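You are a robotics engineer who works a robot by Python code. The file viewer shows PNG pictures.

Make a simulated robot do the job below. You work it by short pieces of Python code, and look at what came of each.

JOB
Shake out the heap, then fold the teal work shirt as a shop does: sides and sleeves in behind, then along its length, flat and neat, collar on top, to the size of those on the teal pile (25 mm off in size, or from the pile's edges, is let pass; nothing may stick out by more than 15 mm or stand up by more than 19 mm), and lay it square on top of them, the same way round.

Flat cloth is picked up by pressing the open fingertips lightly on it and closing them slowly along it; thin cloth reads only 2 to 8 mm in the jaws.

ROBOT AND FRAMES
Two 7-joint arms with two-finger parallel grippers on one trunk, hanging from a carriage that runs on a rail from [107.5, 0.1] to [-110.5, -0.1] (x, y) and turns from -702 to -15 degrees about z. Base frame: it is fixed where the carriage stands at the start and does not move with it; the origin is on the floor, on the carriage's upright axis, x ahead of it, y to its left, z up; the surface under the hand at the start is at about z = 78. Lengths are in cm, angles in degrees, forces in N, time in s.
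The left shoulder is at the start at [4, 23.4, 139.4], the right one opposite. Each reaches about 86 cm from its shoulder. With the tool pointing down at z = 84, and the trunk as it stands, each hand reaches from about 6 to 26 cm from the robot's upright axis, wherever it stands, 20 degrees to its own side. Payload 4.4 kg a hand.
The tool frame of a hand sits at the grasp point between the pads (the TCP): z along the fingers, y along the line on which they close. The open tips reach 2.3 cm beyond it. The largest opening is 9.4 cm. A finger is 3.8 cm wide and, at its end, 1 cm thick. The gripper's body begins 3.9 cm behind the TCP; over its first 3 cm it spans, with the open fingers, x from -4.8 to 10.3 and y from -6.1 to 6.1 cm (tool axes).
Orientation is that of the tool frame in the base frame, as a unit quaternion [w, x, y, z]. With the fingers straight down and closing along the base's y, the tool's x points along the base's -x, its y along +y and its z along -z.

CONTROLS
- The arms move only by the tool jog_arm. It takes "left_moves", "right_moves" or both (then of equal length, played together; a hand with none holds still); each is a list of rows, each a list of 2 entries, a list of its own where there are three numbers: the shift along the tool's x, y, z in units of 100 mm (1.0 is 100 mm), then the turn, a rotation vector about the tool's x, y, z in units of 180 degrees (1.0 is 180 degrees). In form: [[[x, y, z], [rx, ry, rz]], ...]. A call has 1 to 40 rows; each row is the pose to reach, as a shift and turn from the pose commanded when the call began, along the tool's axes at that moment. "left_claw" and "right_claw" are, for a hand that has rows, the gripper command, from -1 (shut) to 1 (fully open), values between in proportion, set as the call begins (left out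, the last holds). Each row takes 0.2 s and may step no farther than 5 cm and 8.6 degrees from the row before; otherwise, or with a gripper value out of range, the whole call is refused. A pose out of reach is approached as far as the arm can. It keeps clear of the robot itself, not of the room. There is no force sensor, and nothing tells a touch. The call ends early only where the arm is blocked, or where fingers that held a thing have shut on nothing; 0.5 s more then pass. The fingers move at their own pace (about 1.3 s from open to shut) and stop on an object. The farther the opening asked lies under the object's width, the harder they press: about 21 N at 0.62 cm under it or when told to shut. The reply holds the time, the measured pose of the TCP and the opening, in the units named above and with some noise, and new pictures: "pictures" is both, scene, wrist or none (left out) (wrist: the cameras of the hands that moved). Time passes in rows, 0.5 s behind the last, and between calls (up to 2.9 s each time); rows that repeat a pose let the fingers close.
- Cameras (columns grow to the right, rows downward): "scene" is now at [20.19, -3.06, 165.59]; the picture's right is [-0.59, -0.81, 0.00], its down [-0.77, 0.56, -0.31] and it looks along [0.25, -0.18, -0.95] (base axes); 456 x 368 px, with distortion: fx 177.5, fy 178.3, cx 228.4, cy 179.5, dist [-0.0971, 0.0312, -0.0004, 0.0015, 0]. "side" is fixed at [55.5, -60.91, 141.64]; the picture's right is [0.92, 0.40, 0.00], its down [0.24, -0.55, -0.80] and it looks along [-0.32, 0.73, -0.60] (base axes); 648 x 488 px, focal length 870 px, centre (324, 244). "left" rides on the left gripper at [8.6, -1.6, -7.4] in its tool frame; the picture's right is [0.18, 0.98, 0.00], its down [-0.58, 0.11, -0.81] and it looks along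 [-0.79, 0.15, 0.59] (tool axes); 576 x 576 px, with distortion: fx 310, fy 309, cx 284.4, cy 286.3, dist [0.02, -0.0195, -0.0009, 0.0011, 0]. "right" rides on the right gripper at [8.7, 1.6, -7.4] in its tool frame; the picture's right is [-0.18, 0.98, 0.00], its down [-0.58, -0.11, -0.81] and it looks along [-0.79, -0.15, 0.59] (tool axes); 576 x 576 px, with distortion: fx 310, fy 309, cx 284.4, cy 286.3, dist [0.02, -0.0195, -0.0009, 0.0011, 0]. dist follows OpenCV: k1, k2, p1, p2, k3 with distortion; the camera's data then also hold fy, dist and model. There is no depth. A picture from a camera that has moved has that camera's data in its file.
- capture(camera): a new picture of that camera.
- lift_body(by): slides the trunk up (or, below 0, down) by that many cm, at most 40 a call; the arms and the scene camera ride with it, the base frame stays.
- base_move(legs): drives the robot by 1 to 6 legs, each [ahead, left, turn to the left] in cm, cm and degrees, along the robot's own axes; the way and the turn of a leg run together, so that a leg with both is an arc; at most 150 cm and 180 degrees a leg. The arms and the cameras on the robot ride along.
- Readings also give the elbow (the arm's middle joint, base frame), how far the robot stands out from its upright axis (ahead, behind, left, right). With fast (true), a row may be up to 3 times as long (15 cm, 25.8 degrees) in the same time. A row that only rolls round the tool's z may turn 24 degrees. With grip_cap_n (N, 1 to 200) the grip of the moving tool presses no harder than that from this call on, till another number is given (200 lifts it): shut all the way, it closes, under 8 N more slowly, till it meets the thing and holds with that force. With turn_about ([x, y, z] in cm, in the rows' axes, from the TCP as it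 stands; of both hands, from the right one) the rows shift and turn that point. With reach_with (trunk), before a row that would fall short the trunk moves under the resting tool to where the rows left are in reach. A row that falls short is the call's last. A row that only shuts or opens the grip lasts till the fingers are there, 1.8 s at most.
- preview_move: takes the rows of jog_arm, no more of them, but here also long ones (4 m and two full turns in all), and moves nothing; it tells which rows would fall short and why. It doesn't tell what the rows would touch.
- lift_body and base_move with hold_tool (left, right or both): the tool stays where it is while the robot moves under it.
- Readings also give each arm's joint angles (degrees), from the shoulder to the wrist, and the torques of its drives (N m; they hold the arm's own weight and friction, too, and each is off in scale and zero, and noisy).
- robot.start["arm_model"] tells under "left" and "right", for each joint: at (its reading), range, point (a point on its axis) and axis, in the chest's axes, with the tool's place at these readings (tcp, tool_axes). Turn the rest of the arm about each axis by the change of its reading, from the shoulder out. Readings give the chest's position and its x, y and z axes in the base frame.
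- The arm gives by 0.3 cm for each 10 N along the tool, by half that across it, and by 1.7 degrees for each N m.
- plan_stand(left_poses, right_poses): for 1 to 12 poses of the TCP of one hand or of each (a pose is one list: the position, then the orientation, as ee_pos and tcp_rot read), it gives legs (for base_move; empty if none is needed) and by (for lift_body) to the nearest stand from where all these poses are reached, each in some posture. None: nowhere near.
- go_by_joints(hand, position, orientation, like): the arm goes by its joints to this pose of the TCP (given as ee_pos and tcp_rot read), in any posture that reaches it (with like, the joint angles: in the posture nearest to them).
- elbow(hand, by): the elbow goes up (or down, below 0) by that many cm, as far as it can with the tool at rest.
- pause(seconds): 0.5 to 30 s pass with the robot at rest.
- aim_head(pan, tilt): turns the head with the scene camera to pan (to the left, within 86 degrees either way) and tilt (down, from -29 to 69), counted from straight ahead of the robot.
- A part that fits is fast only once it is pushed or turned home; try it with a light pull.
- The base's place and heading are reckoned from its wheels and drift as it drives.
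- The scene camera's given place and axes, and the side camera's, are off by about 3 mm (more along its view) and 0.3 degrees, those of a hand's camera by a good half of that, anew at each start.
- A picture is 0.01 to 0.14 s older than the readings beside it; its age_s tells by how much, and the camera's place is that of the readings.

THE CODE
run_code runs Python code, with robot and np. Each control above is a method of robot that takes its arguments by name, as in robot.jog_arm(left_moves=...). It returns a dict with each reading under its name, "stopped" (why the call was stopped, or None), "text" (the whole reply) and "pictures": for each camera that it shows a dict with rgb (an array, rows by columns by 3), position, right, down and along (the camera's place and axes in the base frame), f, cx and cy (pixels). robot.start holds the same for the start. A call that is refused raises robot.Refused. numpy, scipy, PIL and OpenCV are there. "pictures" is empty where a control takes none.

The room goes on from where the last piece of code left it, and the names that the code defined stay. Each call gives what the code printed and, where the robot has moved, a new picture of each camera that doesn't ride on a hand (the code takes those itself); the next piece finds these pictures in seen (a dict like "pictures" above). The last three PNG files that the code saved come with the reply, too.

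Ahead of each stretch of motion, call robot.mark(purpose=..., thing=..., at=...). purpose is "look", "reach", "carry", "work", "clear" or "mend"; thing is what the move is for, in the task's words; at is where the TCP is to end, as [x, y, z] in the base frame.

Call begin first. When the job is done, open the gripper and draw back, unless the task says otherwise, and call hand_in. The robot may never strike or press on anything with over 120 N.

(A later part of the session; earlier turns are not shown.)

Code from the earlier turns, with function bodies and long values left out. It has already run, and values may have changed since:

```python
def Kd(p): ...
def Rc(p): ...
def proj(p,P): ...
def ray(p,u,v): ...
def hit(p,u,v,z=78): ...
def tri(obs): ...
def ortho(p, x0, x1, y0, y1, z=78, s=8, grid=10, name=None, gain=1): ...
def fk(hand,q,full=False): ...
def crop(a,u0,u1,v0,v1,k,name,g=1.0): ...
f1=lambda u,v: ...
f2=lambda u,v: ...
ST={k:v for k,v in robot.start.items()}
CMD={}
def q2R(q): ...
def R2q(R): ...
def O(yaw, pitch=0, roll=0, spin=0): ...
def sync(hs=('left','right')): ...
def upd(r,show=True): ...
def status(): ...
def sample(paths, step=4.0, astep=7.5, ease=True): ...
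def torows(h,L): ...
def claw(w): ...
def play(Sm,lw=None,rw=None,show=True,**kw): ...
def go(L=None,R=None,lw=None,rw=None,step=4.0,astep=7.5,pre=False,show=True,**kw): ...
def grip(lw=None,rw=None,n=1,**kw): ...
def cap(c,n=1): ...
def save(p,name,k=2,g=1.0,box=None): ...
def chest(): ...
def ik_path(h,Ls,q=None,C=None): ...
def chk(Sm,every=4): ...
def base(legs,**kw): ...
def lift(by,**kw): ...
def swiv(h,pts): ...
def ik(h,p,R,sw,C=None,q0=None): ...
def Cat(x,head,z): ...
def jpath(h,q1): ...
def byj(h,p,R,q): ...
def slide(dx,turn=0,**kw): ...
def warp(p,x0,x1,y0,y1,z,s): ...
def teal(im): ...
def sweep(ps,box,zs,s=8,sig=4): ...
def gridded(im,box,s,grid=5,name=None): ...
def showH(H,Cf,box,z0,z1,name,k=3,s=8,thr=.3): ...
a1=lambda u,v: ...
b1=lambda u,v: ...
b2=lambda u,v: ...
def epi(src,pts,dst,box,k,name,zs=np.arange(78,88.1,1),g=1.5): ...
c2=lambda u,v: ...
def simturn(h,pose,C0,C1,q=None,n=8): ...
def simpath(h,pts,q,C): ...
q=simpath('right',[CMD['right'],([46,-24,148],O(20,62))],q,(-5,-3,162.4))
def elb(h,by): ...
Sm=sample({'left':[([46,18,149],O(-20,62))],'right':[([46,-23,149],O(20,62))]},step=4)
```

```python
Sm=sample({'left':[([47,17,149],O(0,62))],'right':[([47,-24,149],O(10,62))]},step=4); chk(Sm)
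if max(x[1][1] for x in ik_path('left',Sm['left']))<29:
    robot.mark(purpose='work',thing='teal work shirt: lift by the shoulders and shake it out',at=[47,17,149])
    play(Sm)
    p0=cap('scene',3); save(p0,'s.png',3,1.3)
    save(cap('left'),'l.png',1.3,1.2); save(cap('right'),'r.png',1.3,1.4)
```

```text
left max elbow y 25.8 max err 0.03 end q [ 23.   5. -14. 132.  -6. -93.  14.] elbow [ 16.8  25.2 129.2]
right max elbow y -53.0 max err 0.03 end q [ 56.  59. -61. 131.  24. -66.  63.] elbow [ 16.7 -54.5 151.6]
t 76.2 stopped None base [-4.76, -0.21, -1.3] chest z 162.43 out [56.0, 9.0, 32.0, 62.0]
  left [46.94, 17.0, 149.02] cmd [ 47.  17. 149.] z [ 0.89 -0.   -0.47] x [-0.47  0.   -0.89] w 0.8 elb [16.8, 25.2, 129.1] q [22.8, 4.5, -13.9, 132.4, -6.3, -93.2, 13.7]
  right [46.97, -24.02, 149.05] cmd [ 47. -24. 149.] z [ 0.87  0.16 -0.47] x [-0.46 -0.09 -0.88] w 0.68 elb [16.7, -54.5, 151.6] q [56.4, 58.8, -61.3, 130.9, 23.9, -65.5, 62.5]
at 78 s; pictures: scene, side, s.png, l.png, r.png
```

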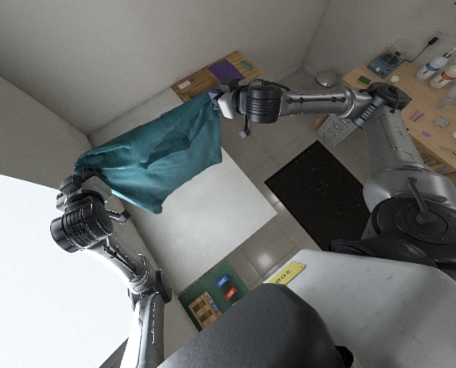

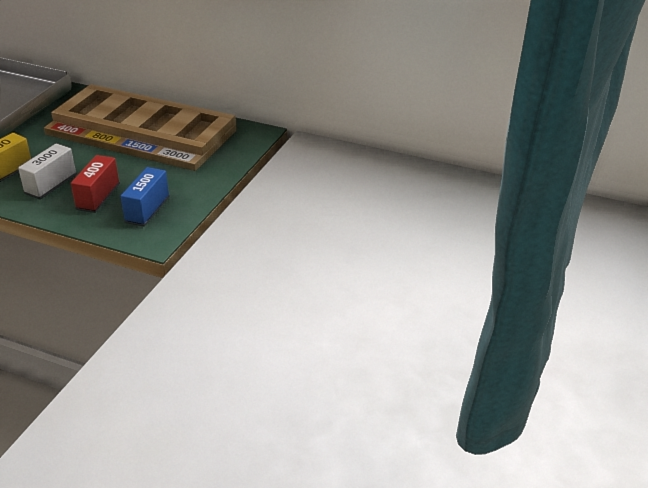

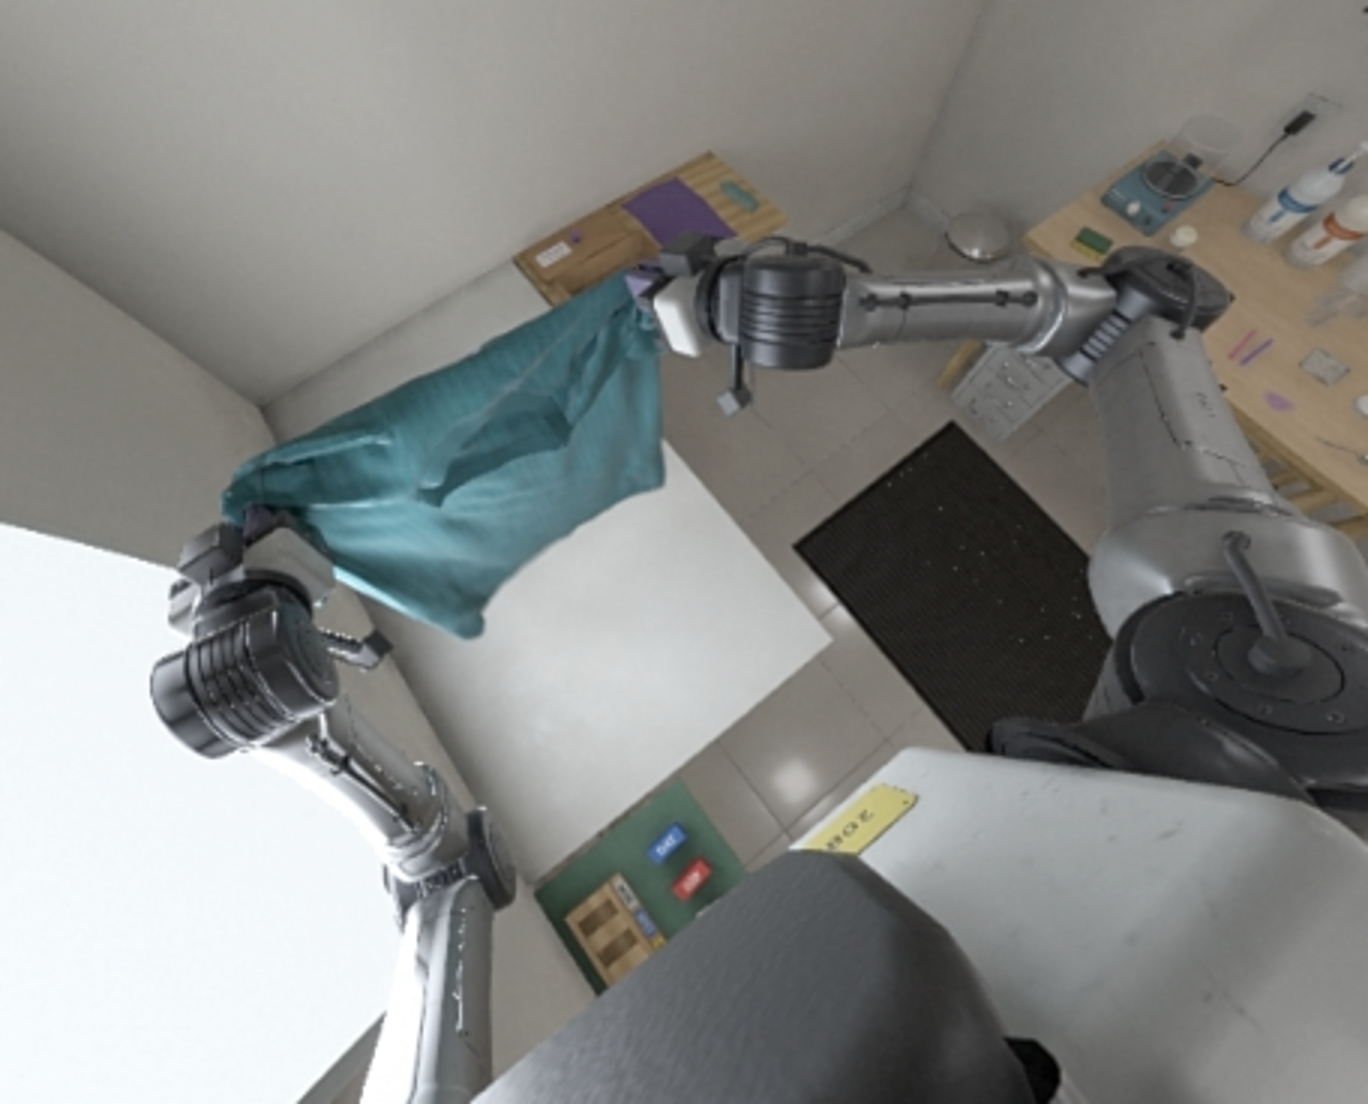

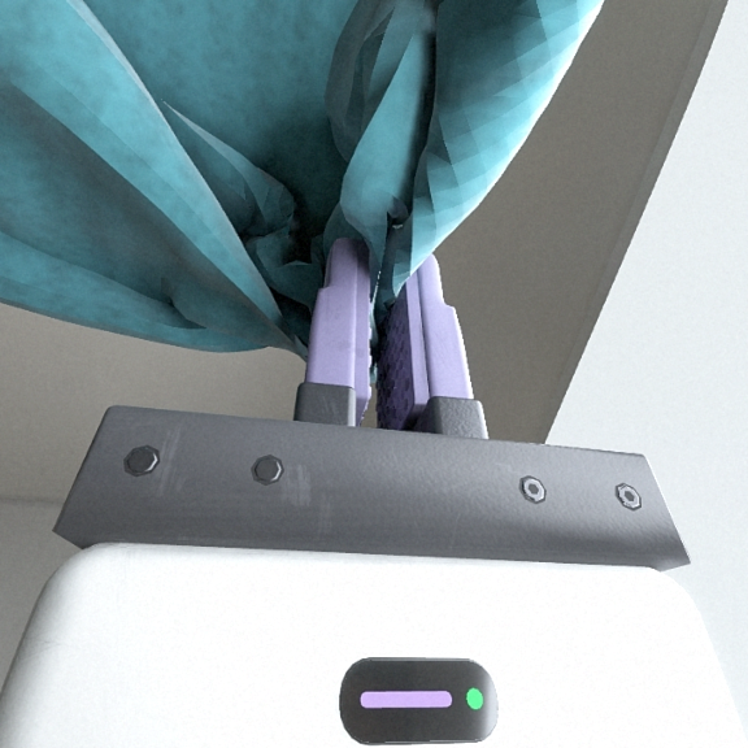

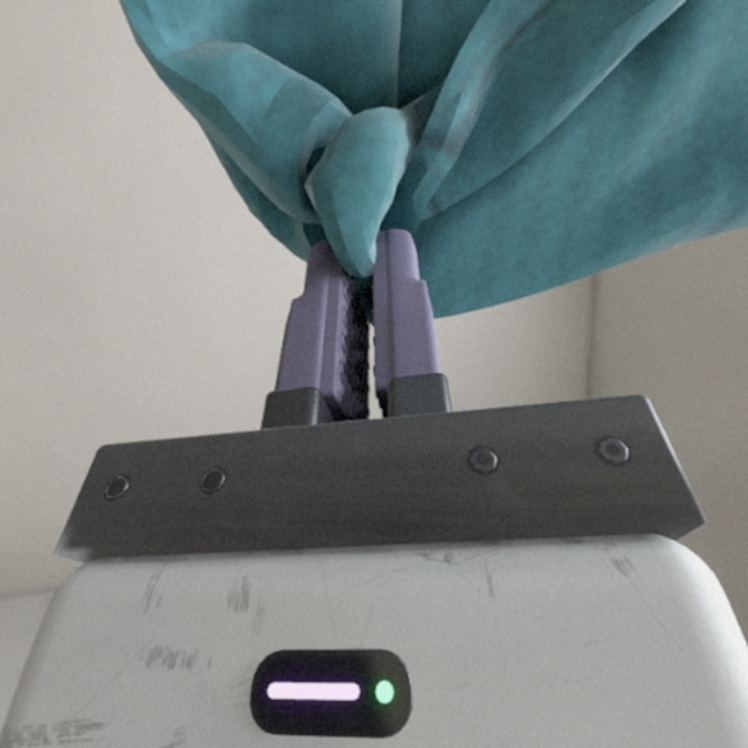

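```python
ps=cap('side')
for y in (-20,-24): w=ray(ps,480,454); print((ps['position']+w*(y-ps['position'][1])/w[1]).round(1))
robot.mark(purpose='work',thing='teal work shirt: shake it out',at=[47,17,149])
D=[(5,4),(5,4),(-2,-6),(-2,-6),(6,4),(6,4),(-2,-6),(-2,-6),(0,-1),(0,-1)]
Sm={h:[(CMD[h][0]+[dx,0,dz],CMD[h][1]) for dx,dz in D] for h in CMD}; chk(Sm)
play(Sm,fast=True)
robot.pause(seconds=1.5)
p0=cap('scene',3); save(p0,'s.png',3,1.3)
```

```text
[ 49.7 -20.   93.1]
[ 50.3 -24.   97.8]
left max elbow y 26.1 max err 0.03 end q [ 21.   4. -14. 132.  -7. -92.  14.] elbow [ 15.9  25.1 128.7]
right max elbow y -52.4 max err 0.04 end q [ 55.  59. -62. 130.  22. -65.  63.] elbow [ 16.5 -54.5 151.2]
t 81.4 stopped None base [-4.76, -0.21, -1.3] chest z 162.47 out [56.0, 9.0, 32.0, 62.0]
  left [46.96, 16.97, 148.04] cmd [ 47.  17. 148.] z [ 0.89 -0.   -0.47] x [-0.47  0.   -0.89] w 0.8 elb [15.9, 25.3, 128.7] q [21.3, 4.6, -14.0, 132.0, -6.7, -91.4, 13.8]
  right [46.92, -24.01, 148.07] cmd [ 47. -24. 148.] z [ 0.87  0.16 -0.47] x [-0.46 -0.09 -0.88] w 0.65 elb [16.4, -54.4, 150.8] q [54.0, 58.5, -60.4, 130.6, 22.3, -65.0, 62.3]
at 83 s; pictures: scene, side, s.png
```

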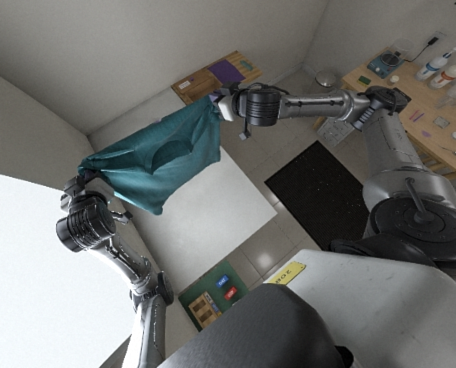

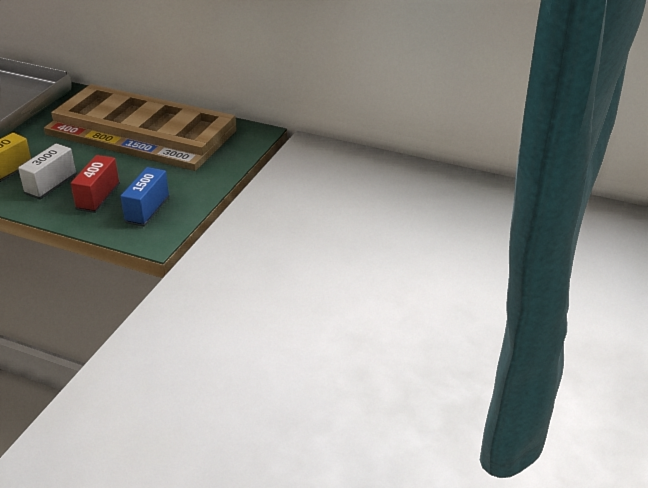

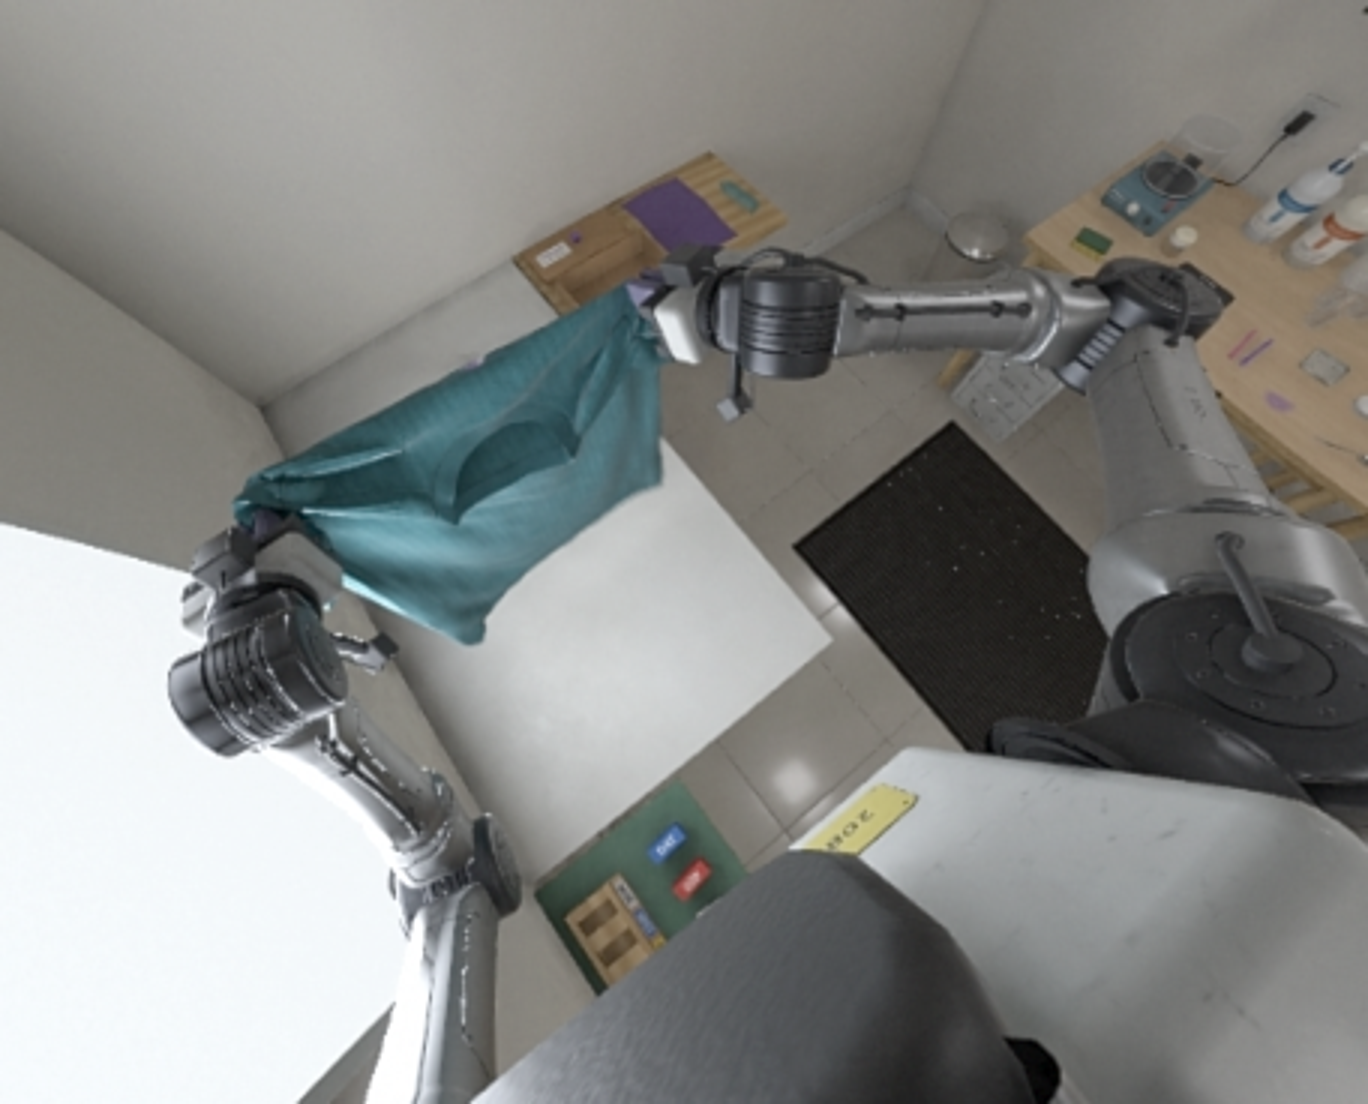

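```python
for h,y,yaw in(('left',18.3,0),('right',-22.7,5)):
    q=ST[h+'_joint angles']; C=(-29,-1.3,156.5)
    p0=CMD[h][0]+[-24.2,0,-6]
    q=simpath(h,[(p0,CMD[h][1]),([11,y,137],O(yaw,50))],q,C)
    q=simpath(h,[([11,y,137],O(yaw,50)),([40,y,109],O(yaw,55))],q,C)
    pose=(np.array([40,y,109.]),O(yaw,55))
    q=simturn(h,pose,C,(-29,-1.3,135),q); q=simturn(h,pose,(-29,-1.3,135),(0,-1.3,135),q)
    q=simpath(h,[pose,([60,y,89],O(yaw,35)),([68,y,82],O(yaw,24))],q,(0,-1.3,135))
```

```text
left max elbow y 32.2 min elbow z 120.7 err 2.55 min q6 -107 [  13.   16.  -22.  144.   -2. -107.   27.] [-13.3  32.2 121.7]
left max elbow y 35.3 min elbow z 122.0 err 0.99 min q6 -103 [ 29.   9. -26.  59.  -9. -32.  35.] [ -3.9  27.2 125.3]
left max elbow y 31.2 [ 35.  15. -25.  90.   4. -66.  27.] [ -1.   31.2 106.7] 0.0
left max elbow y 37.6 [ -0.  25. -26. 144. -10. -86.  36.] [  7.4  37.6 100.4] 0.0
left max elbow y 37.5 min elbow z 100.3 err 0.03 min q6 -84 [ 42.   5. -29.  35.  16. -50.  17.] [ 31.7  24.3 109. ]
right max elbow y -54.6 min elbow z 144.0 err 2.06 min q6 -80 [ 60.  61. -78. 144.  23. -80.  77.] [ -8.2 -55.4 146.7]
right max elbow y -37.2 min elbow z 134.5 err 0.46 min q6 -79 [ 51.  25. -83.  56.  -1. -26.  81.] [  1.7 -37.2 134.5]
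right max elbow y -39.1 [ 70.  39. -87.  88.  25. -46.  68.] [  3.1 -45.5 124.7] 0.0
right max elbow y -47.8 [ 55.  62. -90. 143.  -0. -76.  87.] [ 19.5 -55.4 123.1] 0.0
right max elbow y -28.9 min elbow z 114.9 err 0.04 min q6 -74 [ 58.  12. -96.  28.  75. -34.  21.] [ 34.8 -28.9 114.9]
at 83 s; pictures: none, as the robot has not moved
```

```python
for h,y,yaw in(('left',18.5,-8),('right',-22.5,5)):
    q=ST[h+'_joint angles']; C=(-40,-1.3,149.5)
    p0=CMD[h][0]+[-35.2,0,-13]; pose=(p0,CMD[h][1])
    q=simturn(h,pose,C,(-40,-1.3,135),q); C=(-40,-1.3,135)
    q=simpath(h,[pose,([16,y,131],O(yaw,62)),([39,y,108],O(yaw,58))],q,C)
    pose=(np.array([39,y,108.]),O(yaw,58))
    q=simturn(h,pose,C,(-9,-1.3,135),q)
    q=simpath(h,[pose,([55,y,91],O(yaw,38)),([60,y,85],O(yaw,30))],q,(-9,-1.3,135))
```

```text
left max elbow y 24.8 [  44.   -2.  -10.  132.   -6. -115.    7.] [ -7.1  21.1 110.4] 0.05
left max elbow y 23.3 min elbow z 106.4 err 0.03 min q6 -111 [ 45.   1.  -4.  61.   7. -48.  -4.] [ -6.7  22.8 110.8]
left max elbow y 24.0 [  1.   1.  -5. 131.   2. -73.  -0.] [-1.  24.  97.6] 0.0
left max elbow y 24.0 min elbow z 97.7 err 0.04 min q6 -72 [ 37.  -0.  -5.  45.   5. -52.  -4.] [ 20.3  22.4 106.8]
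right max elbow y -53.8 [ 72.  56. -53. 131.  44. -78.  56.] [-14.9 -53.8 129.8] 0.0
right max elbow y -36.6 min elbow z 120.3 err 0.05 min q6 -79 [ 64.  24. -68.  57.  28. -35.  43.] [ -4.5 -36.6 120.3]
right max elbow y -40.4 [ 37.  54. -64. 129.   3. -68.  71.] [  9.7 -52.4 116.5] 0.0
right max elbow y -32.2 min elbow z 113.4 err 0.04 min q6 -66 [ 53.  17. -74.  41.  48. -38.  28.] [ 24.  -32.2 113.5]
at 83 s; pictures: none, as the robot has not moved
```

```python
robot.mark(purpose='work',thing='teal work shirt: lay it flat, face down',at=[67,18.5,82])
Sm=sample({'left':[([45.5,18.5,162],O(-8,78))],'right':[([45.5,-22.5,162],O(5,78))]}); chk(Sm)
play(Sm,show=False)
slide(-35)
lift(-27)
p0=cap('scene',2); save(p0,'s.png',3,1.3)
```

```text
left max elbow y 26.5 max err 0.04 end q [ 35.   6.  -8. 139.   6. -95.   9.] elbow [ 23.5  26.5 133.8]
right max elbow y -53.0 max err 0.04 end q [ 64.  54. -54. 138.  19. -78.  66.] elbow [ 20.1 -53.  153.8]
t 87.4 stopped None base [-39.93, 0.15, -1.2] chest z 162.57 out [54.0, 9.0, 33.0, 60.0]
  left [10.76, 18.49, 162.0] cmd [ 10.8  18.5 162. ] z [ 0.97 -0.14 -0.2 ] x [-0.2   0.03 -0.98] w 0.76 elb [-11.3, 26.6, 133.8] q [34.9, 6.4, -7.9, 139.3, 5.9, -94.5, 9.2]
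  right [10.79, -22.45, 161.99] cmd [ 10.8 -22.4 162. ] z [ 0.97  0.08 -0.21] x [-0.21 -0.02 -0.98] w 0.65 elb [-14.5, -53.0, 154.1] q [64.8, 54.6, -54.6, 137.8, 18.4, -78.5, 66.2]
t 91.4 stopped None base [-39.73, 0.03, -1.0] chest z 135.58 out [54.0, 9.0, 33.0, 60.0]
  left [10.67, 18.5, 135.09] cmd [ 10.7  18.5 135.1] z [ 0.97 -0.14 -0.2 ] x [-0.2   0.03 -0.98] w 0.76 elb [-11.3, 26.5, 106.8] q [35.1, 6.3, -7.9, 139.3, 5.9, -94.7, 9.1]
  right [10.7, -22.38, 135.02] cmd [ 10.7 -22.4 135. ] z [ 0.97  0.09 -0.21] x [-0.21 -0.02 -0.98] w 0.65 elb [-14.5, -53.0, 127.2] q [65.0, 54.5, -54.8, 137.9, 18.4, -78.6, 66.3]
at 92 s; pictures: scene, side, s.png
```

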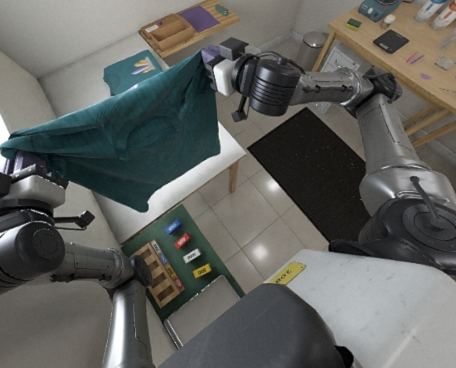

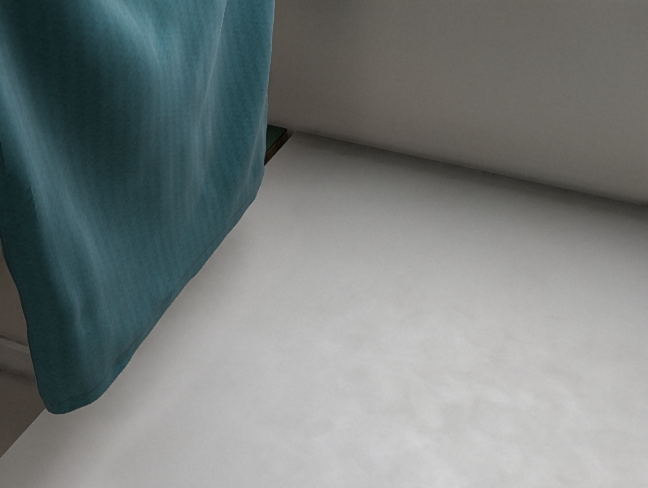

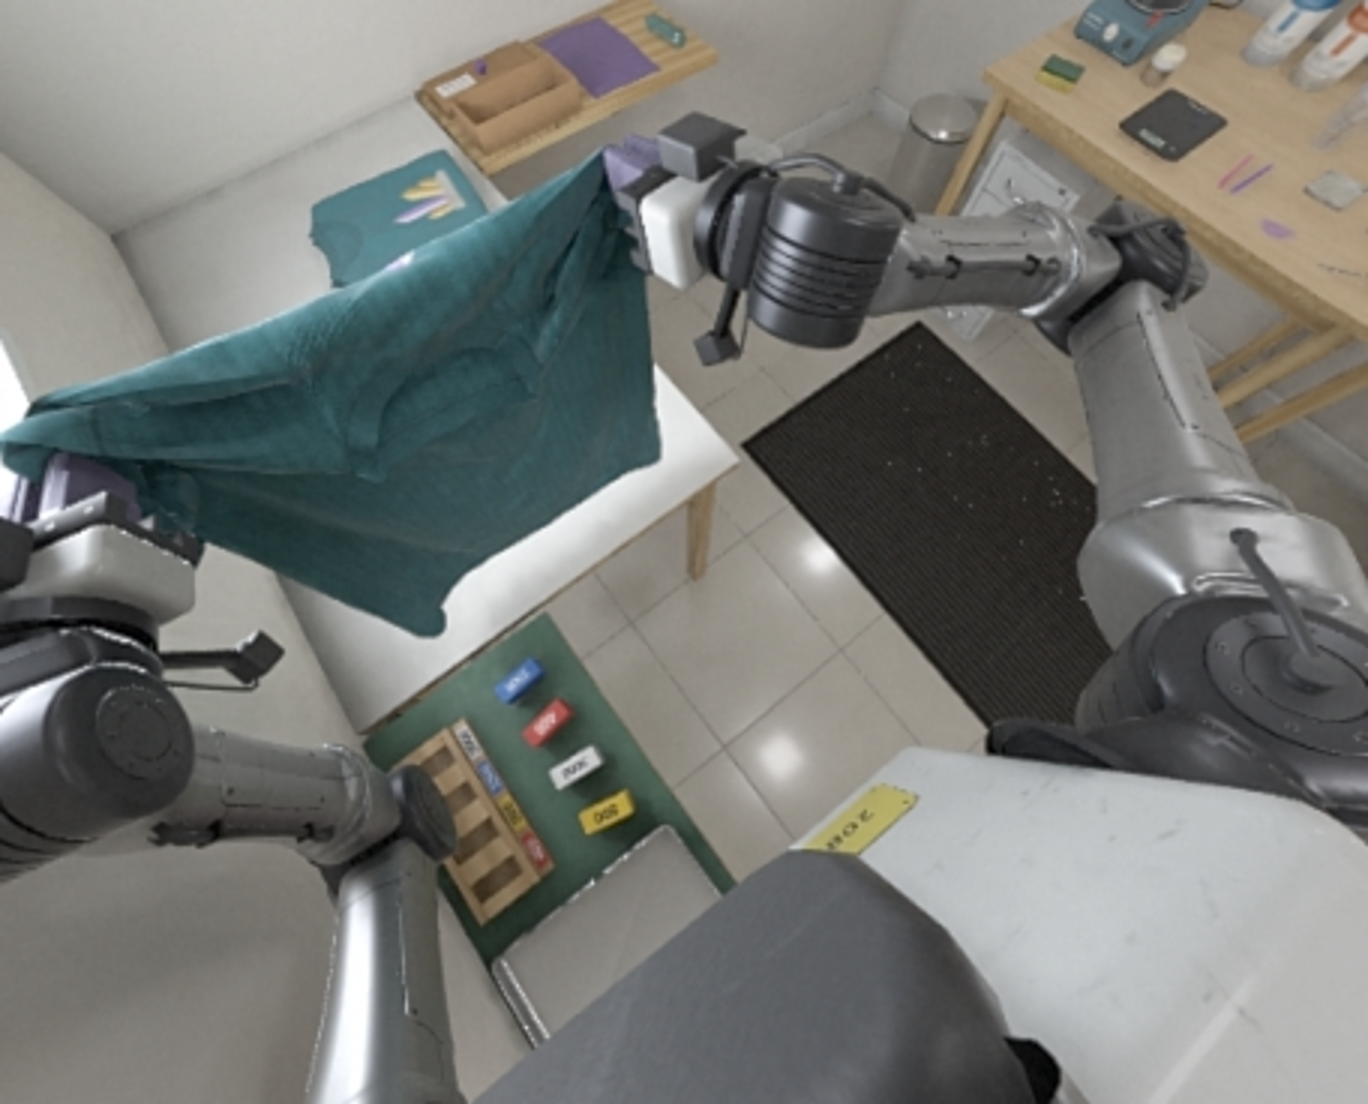

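```python
ps=cap('side'); p0=cap('scene')
print(tri([(ps,58,413),(p0,659/3-.3,460/3-.3)])); print(tri([(ps,262,185),(p0,436/3-.3,636/3-.3)]))
save(ps,'s.png',1.5,1.3)
```

```text
(array([ 13.99532945, -23.31143343,  84.72564196]), [0.2498671693623338, 0.24986716936233075])
(array([12.05909456, 20.28728286, 81.7084267 ]), [0.17243190543869036, 0.17243190543869358])
at 92 s; pictures: s.png
```

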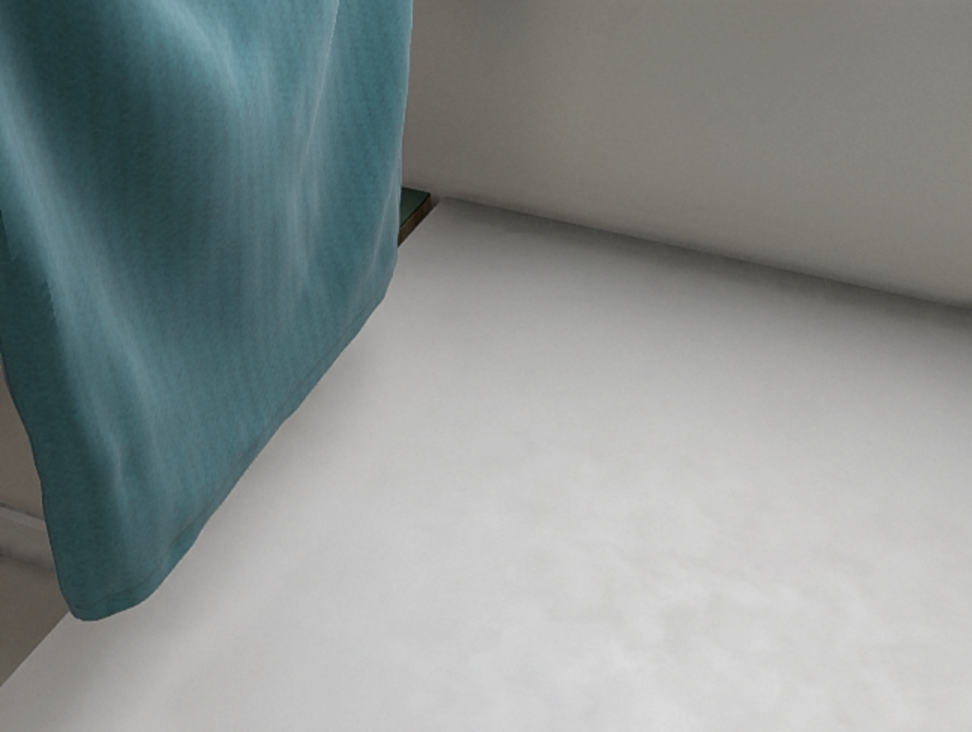

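```python
Sm=sample({'left':[([9,18.5,131.5],O(-8,72)),([13,18.5,126.5],O(-8,62)),([37,18.5,104],O(-8,55))],
           'right':[([8.5,-22.5,128.5],O(5,72)),([12,-22.5,124],O(5,62)),([35,-22.5,102.5],O(5,55))]},step=3); chk(Sm)
play(Sm)
p0=cap('scene',2); save(p0,'s.png',3,1.3)
```

```text
left max elbow y 27.1 max err 0.05 end q [ 41.   4. -11.  62.   9. -47.   1.] elbow [ -8.3  24.7 109.5]
right max elbow y -38.6 max err 0.03 end q [ 58.  27. -70.  64.  23. -37.  51.] elbow [ -6.6 -38.6 118.1]
t 95.8 stopped None base [-39.73, 0.03, -1.0] chest z 135.58 out [80.0, 9.0, 31.0, 46.0]
  left [37.03, 18.52, 103.89] cmd [ 37.   18.5 104. ] z [ 0.81 -0.11 -0.57] x [-0.57  0.08 -0.82] w 0.76 elb [-8.3, 24.8, 109.5] q [41.4, 4.0, -10.8, 61.5, 9.0, -46.9, 1.5]
  right [34.98, -22.62, 102.44] cmd [ 35.  -22.5 102.5] z [ 0.82  0.07 -0.57] x [-0.57 -0.05 -0.82] w 0.65 elb [-6.8, -38.5, 117.7] q [57.0, 27.0, -68.1, 64.0, 22.8, -36.6, 49.3]
at 96 s; pictures: scene, side, s.png
```

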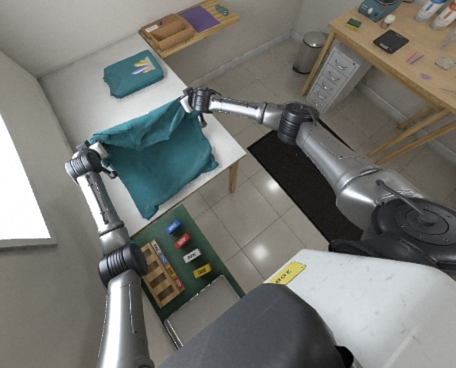

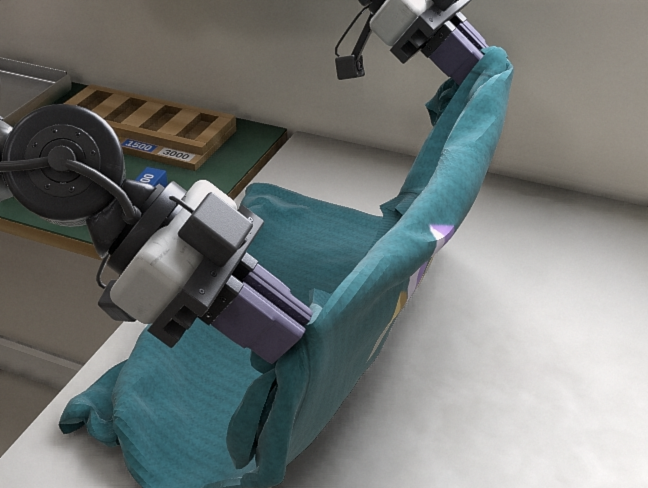

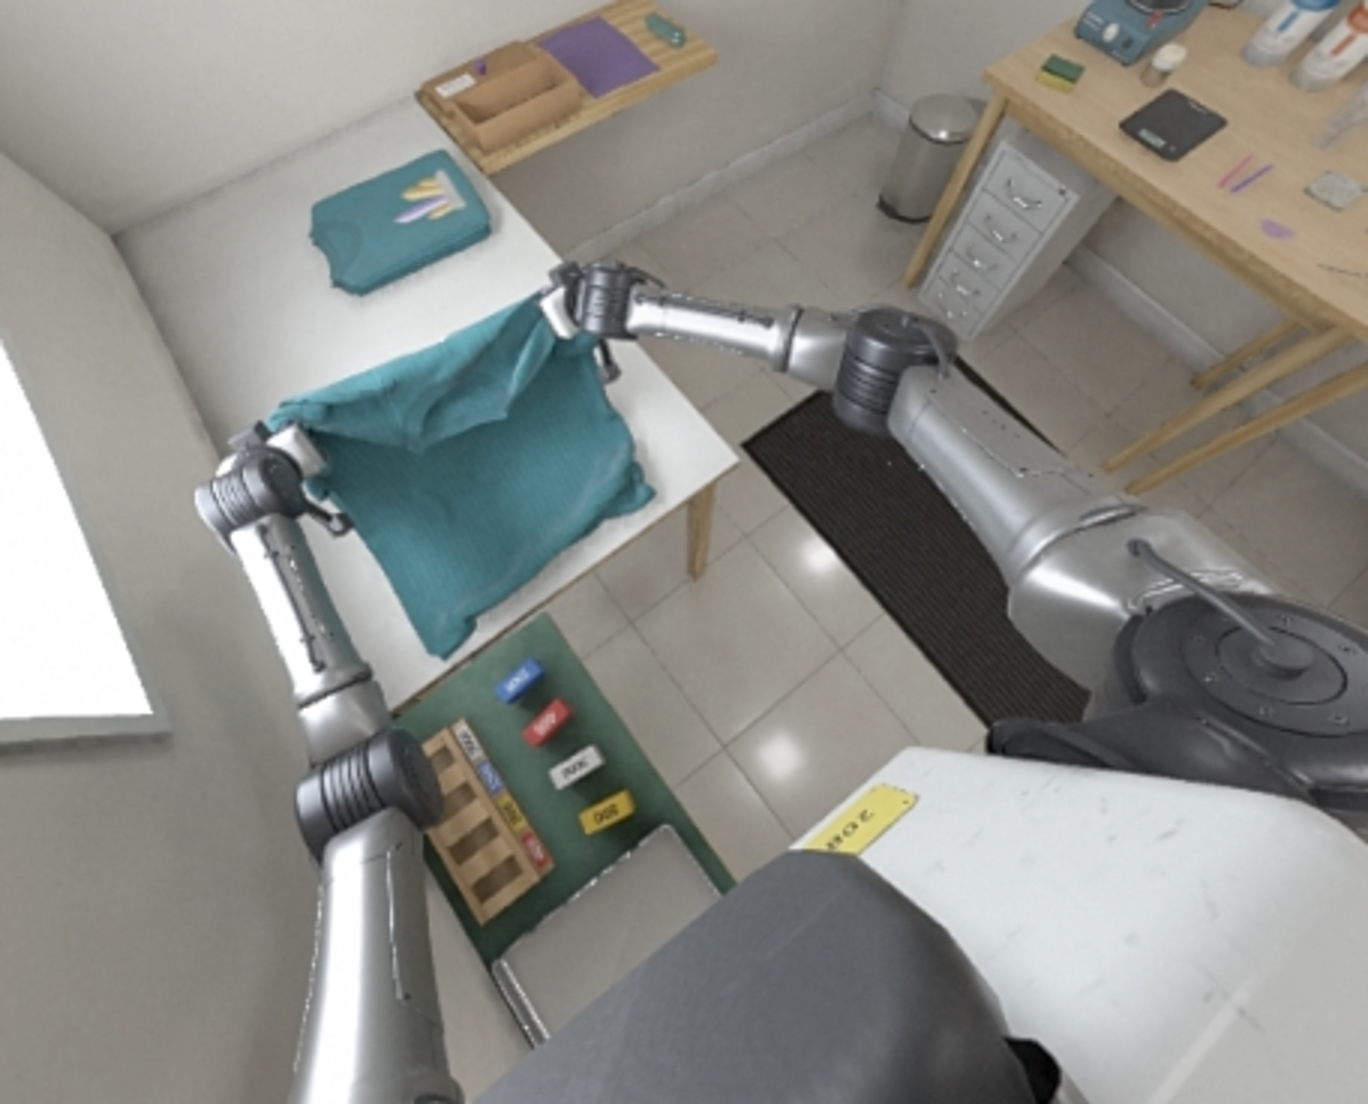

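```python
slide(31,hold_tool='both')
slide(5)
Sm=sample({'left':[([54,18.5,96],O(-8,42)),([64,18.5,86],O(-8,30))],
           'right':[([52,-22.5,95],O(5,42)),([61.5,-22.5,86],O(5,30))]},step=3); chk(Sm)
play(Sm)
p0=cap('scene',3); ortho(p0,0,90,-42,42,z=79,s=12,grid=10,name='o.png',gain=1.3)
```

```text
t 103.1 stopped None base [-8.88, -0.07, -0.8] chest z 135.56 out [48.0, 9.0, 35.0, 60.0]
  left [37.11, 18.45, 103.88] cmd [ 37.1  18.4 103.9] z [ 0.81 -0.11 -0.57] x [-0.57  0.08 -0.82] w 0.76 elb [-4.0, 28.41, 98.3] q [-4.5, 8.7, -10.4, 128.8, 0.8, -68.0, 8.6]
  right [35.05, -22.59, 102.43] cmd [ 35.  -22.6 102.4] z [ 0.82  0.07 -0.57] x [-0.57 -0.05 -0.82] w 0.65 elb [7.0, -52.6, 115.1] q [29.0, 54.5, -66.4, 129.0, -5.3, -66.1, 74.5]
t 104.4 stopped None base [-4.0, -0.1, -0.9] chest z 135.56 out [49.0, 9.0, 35.0, 60.0]
  left [42.09, 18.46, 103.92] cmd [ 42.1  18.5 103.9] z [ 0.81 -0.11 -0.57] x [-0.57  0.08 -0.82] w 0.76 elb [0.9, 28.4, 98.3] q [-4.5, 8.7, -10.4, 128.8, 0.8, -68.0, 8.6]
  right [40.03, -22.59, 102.46] cmd [ 40.  -22.6 102.5] z [ 0.82  0.07 -0.57] x [-0.57 -0.05 -0.82] w 0.65 elb [11.9, -52.6, 115.1] q [29.0, 54.5, -66.4, 129.0, -5.3, -66.1, 74.5]
left max elbow y 28.3 max err 0.04 end q [ 34.   3. -13.  51.   9. -54.   1.] elbow [ 24.2  24.1 106.3]
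right max elbow y -36.9 max err 0.04 end q [ 49.  25. -74.  58.  40. -43.  39.] elbow [ 26.9 -36.9 113.3]
t 107.4 stopped None base [-3.98, -0.1, -0.9] chest z 135.61 out [70.0, 9.0, 31.0, 44.0]
  left [63.89, 18.45, 85.95] cmd [64.  18.5 86. ] z [ 0.5  -0.07 -0.87] x [-0.86  0.12 -0.5 ] w 0.76 elb [24.1, 24.1, 106.3] q [33.9, 3.0, -12.6, 51.4, 8.7, -54.2, 1.4]
  right [61.41, -22.57, 85.94] cmd [ 61.5 -22.5  86. ] z [ 0.5   0.05 -0.86] x [-0.86 -0.08 -0.5 ] w 0.65 elb [26.7, -36.9, 113.1] q [49.0, 24.6, -73.4, 57.6, 39.6, -43.3, 38.3]
at 108 s; pictures: scene, side, o.png
```

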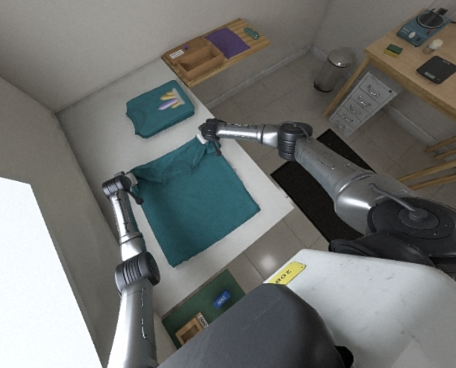

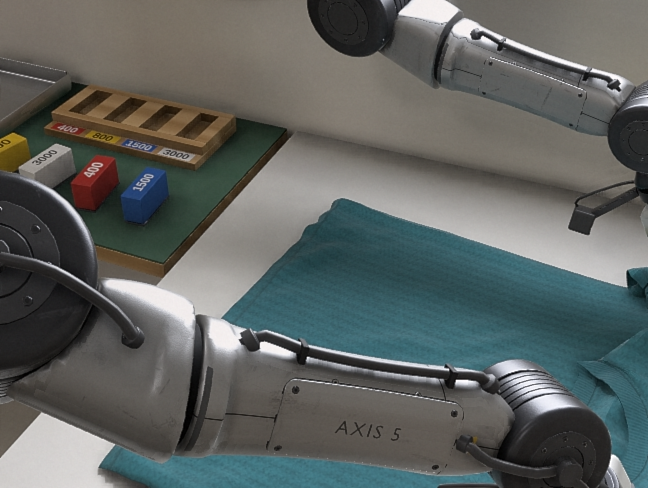

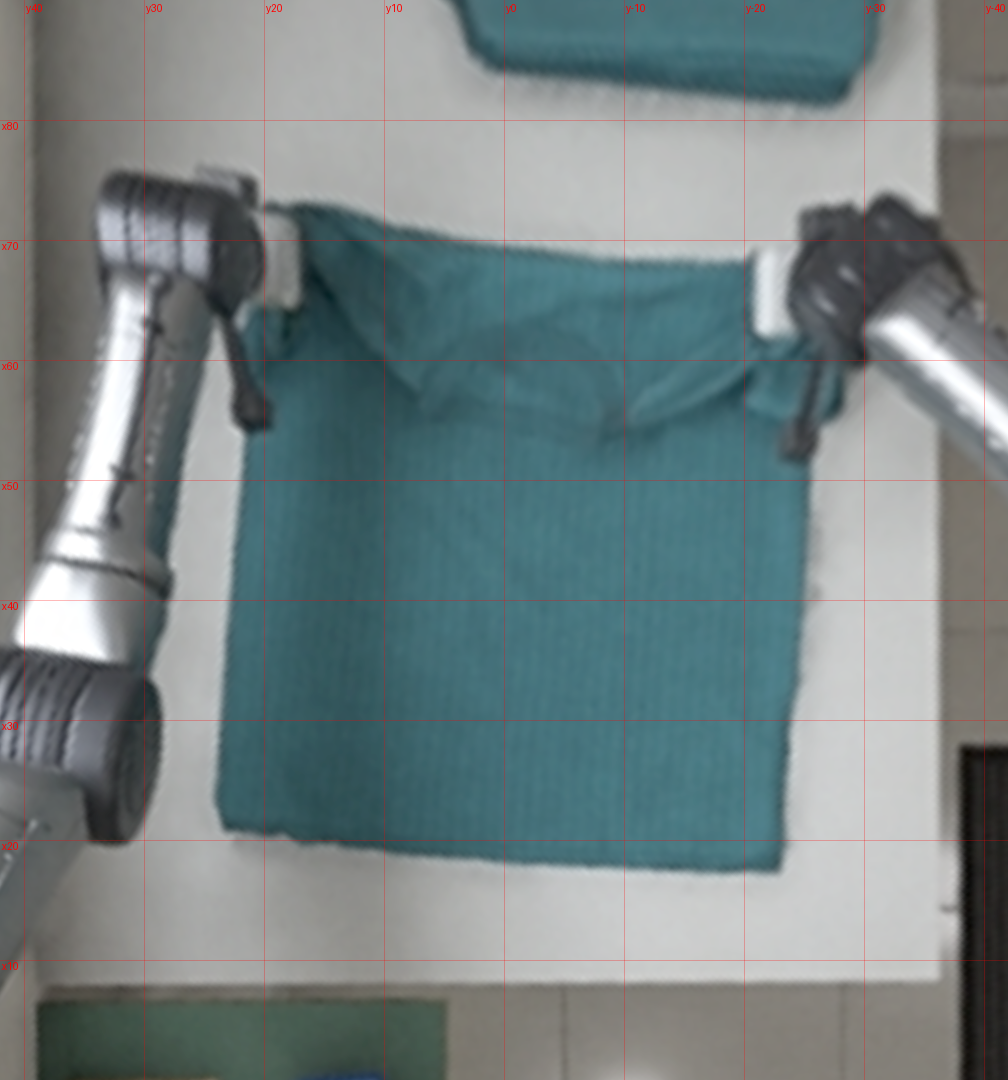

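```python
Sm=sample({'left':[([65.5,19.3,82],O(-8,22))],'right':[([62.5,-23.3,82],O(5,22))]},step=2.5); chk(Sm)
play(Sm,show=False)
robot.mark(purpose='clear',thing='shoulders of the teal work shirt',at=[50,16,104])
grip(lw=4,rw=4,show=False)
Sm=sample({'left':[([63.5,19,90],O(-8,22)),([47,17,103],O(-12,20))],'right':[([60.5,-23,90],O(5,20)),([46,-22,103],O(12,12))]},step=4); chk(Sm)
play(Sm,lw=9.4,rw=9.4)
p0=cap('scene',4); ortho(p0,0,90,-42,42,z=79,s=12,grid=10,name='o.png',gain=1.3)
D1=cap('left',4); D2=cap('right',4)
save(D1,'l.png',2.5,1.2,box=(40,540,0,340)); save(D2,'r.png',2.5,1.4,box=(40,540,0,340))
```

```text
left max elbow y 23.4 max err 0.17 end q [ 52.  -1. -11.  10.  12. -40.  -5.] elbow [ 32.   21.6 115. ]
right max elbow y -30.9 max err 0.03 end q [ 51.  15. -73.  35.  55. -42.  20.] elbow [ 28.9 -30.9 113.1]
left max elbow y 27.3 max err 0.04 end q [  18.    8.  -14.  111.   11. -107.    7.] elbow [ 15.2  27.3 101.2]
right max elbow y -33.1 max err 0.04 end q [ 55.  46. -72. 108.  57. -81.  47.] elbow [ 23.  -48.8 120.4]
t 112.7 stopped None base [-3.98, -0.1, -0.9] chest z 135.51 out [54.0, 9.0, 32.0, 56.0]
  left [46.9, 17.0, 102.92] cmd [ 47.  17. 103.] z [ 0.34 -0.07 -0.94] x [-0.92  0.19 -0.34] w 9.35 elb [14.8, 26.2, 100.8] q [17.5, 5.8, -12.1, 111.8, 9.3, -107.2, 5.3]
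  right [45.96, -21.99, 102.95] cmd [ 46. -22. 103.] z [ 0.2   0.04 -0.98] x [-0.96 -0.2  -0.21] w 9.39 elb [23.1, -48.8, 120.5] q [56.0, 45.9, -73.2, 108.6, 56.7, -81.1, 47.1]
at 113 s; pictures: scene, side, o.png, l.png, r.png
```

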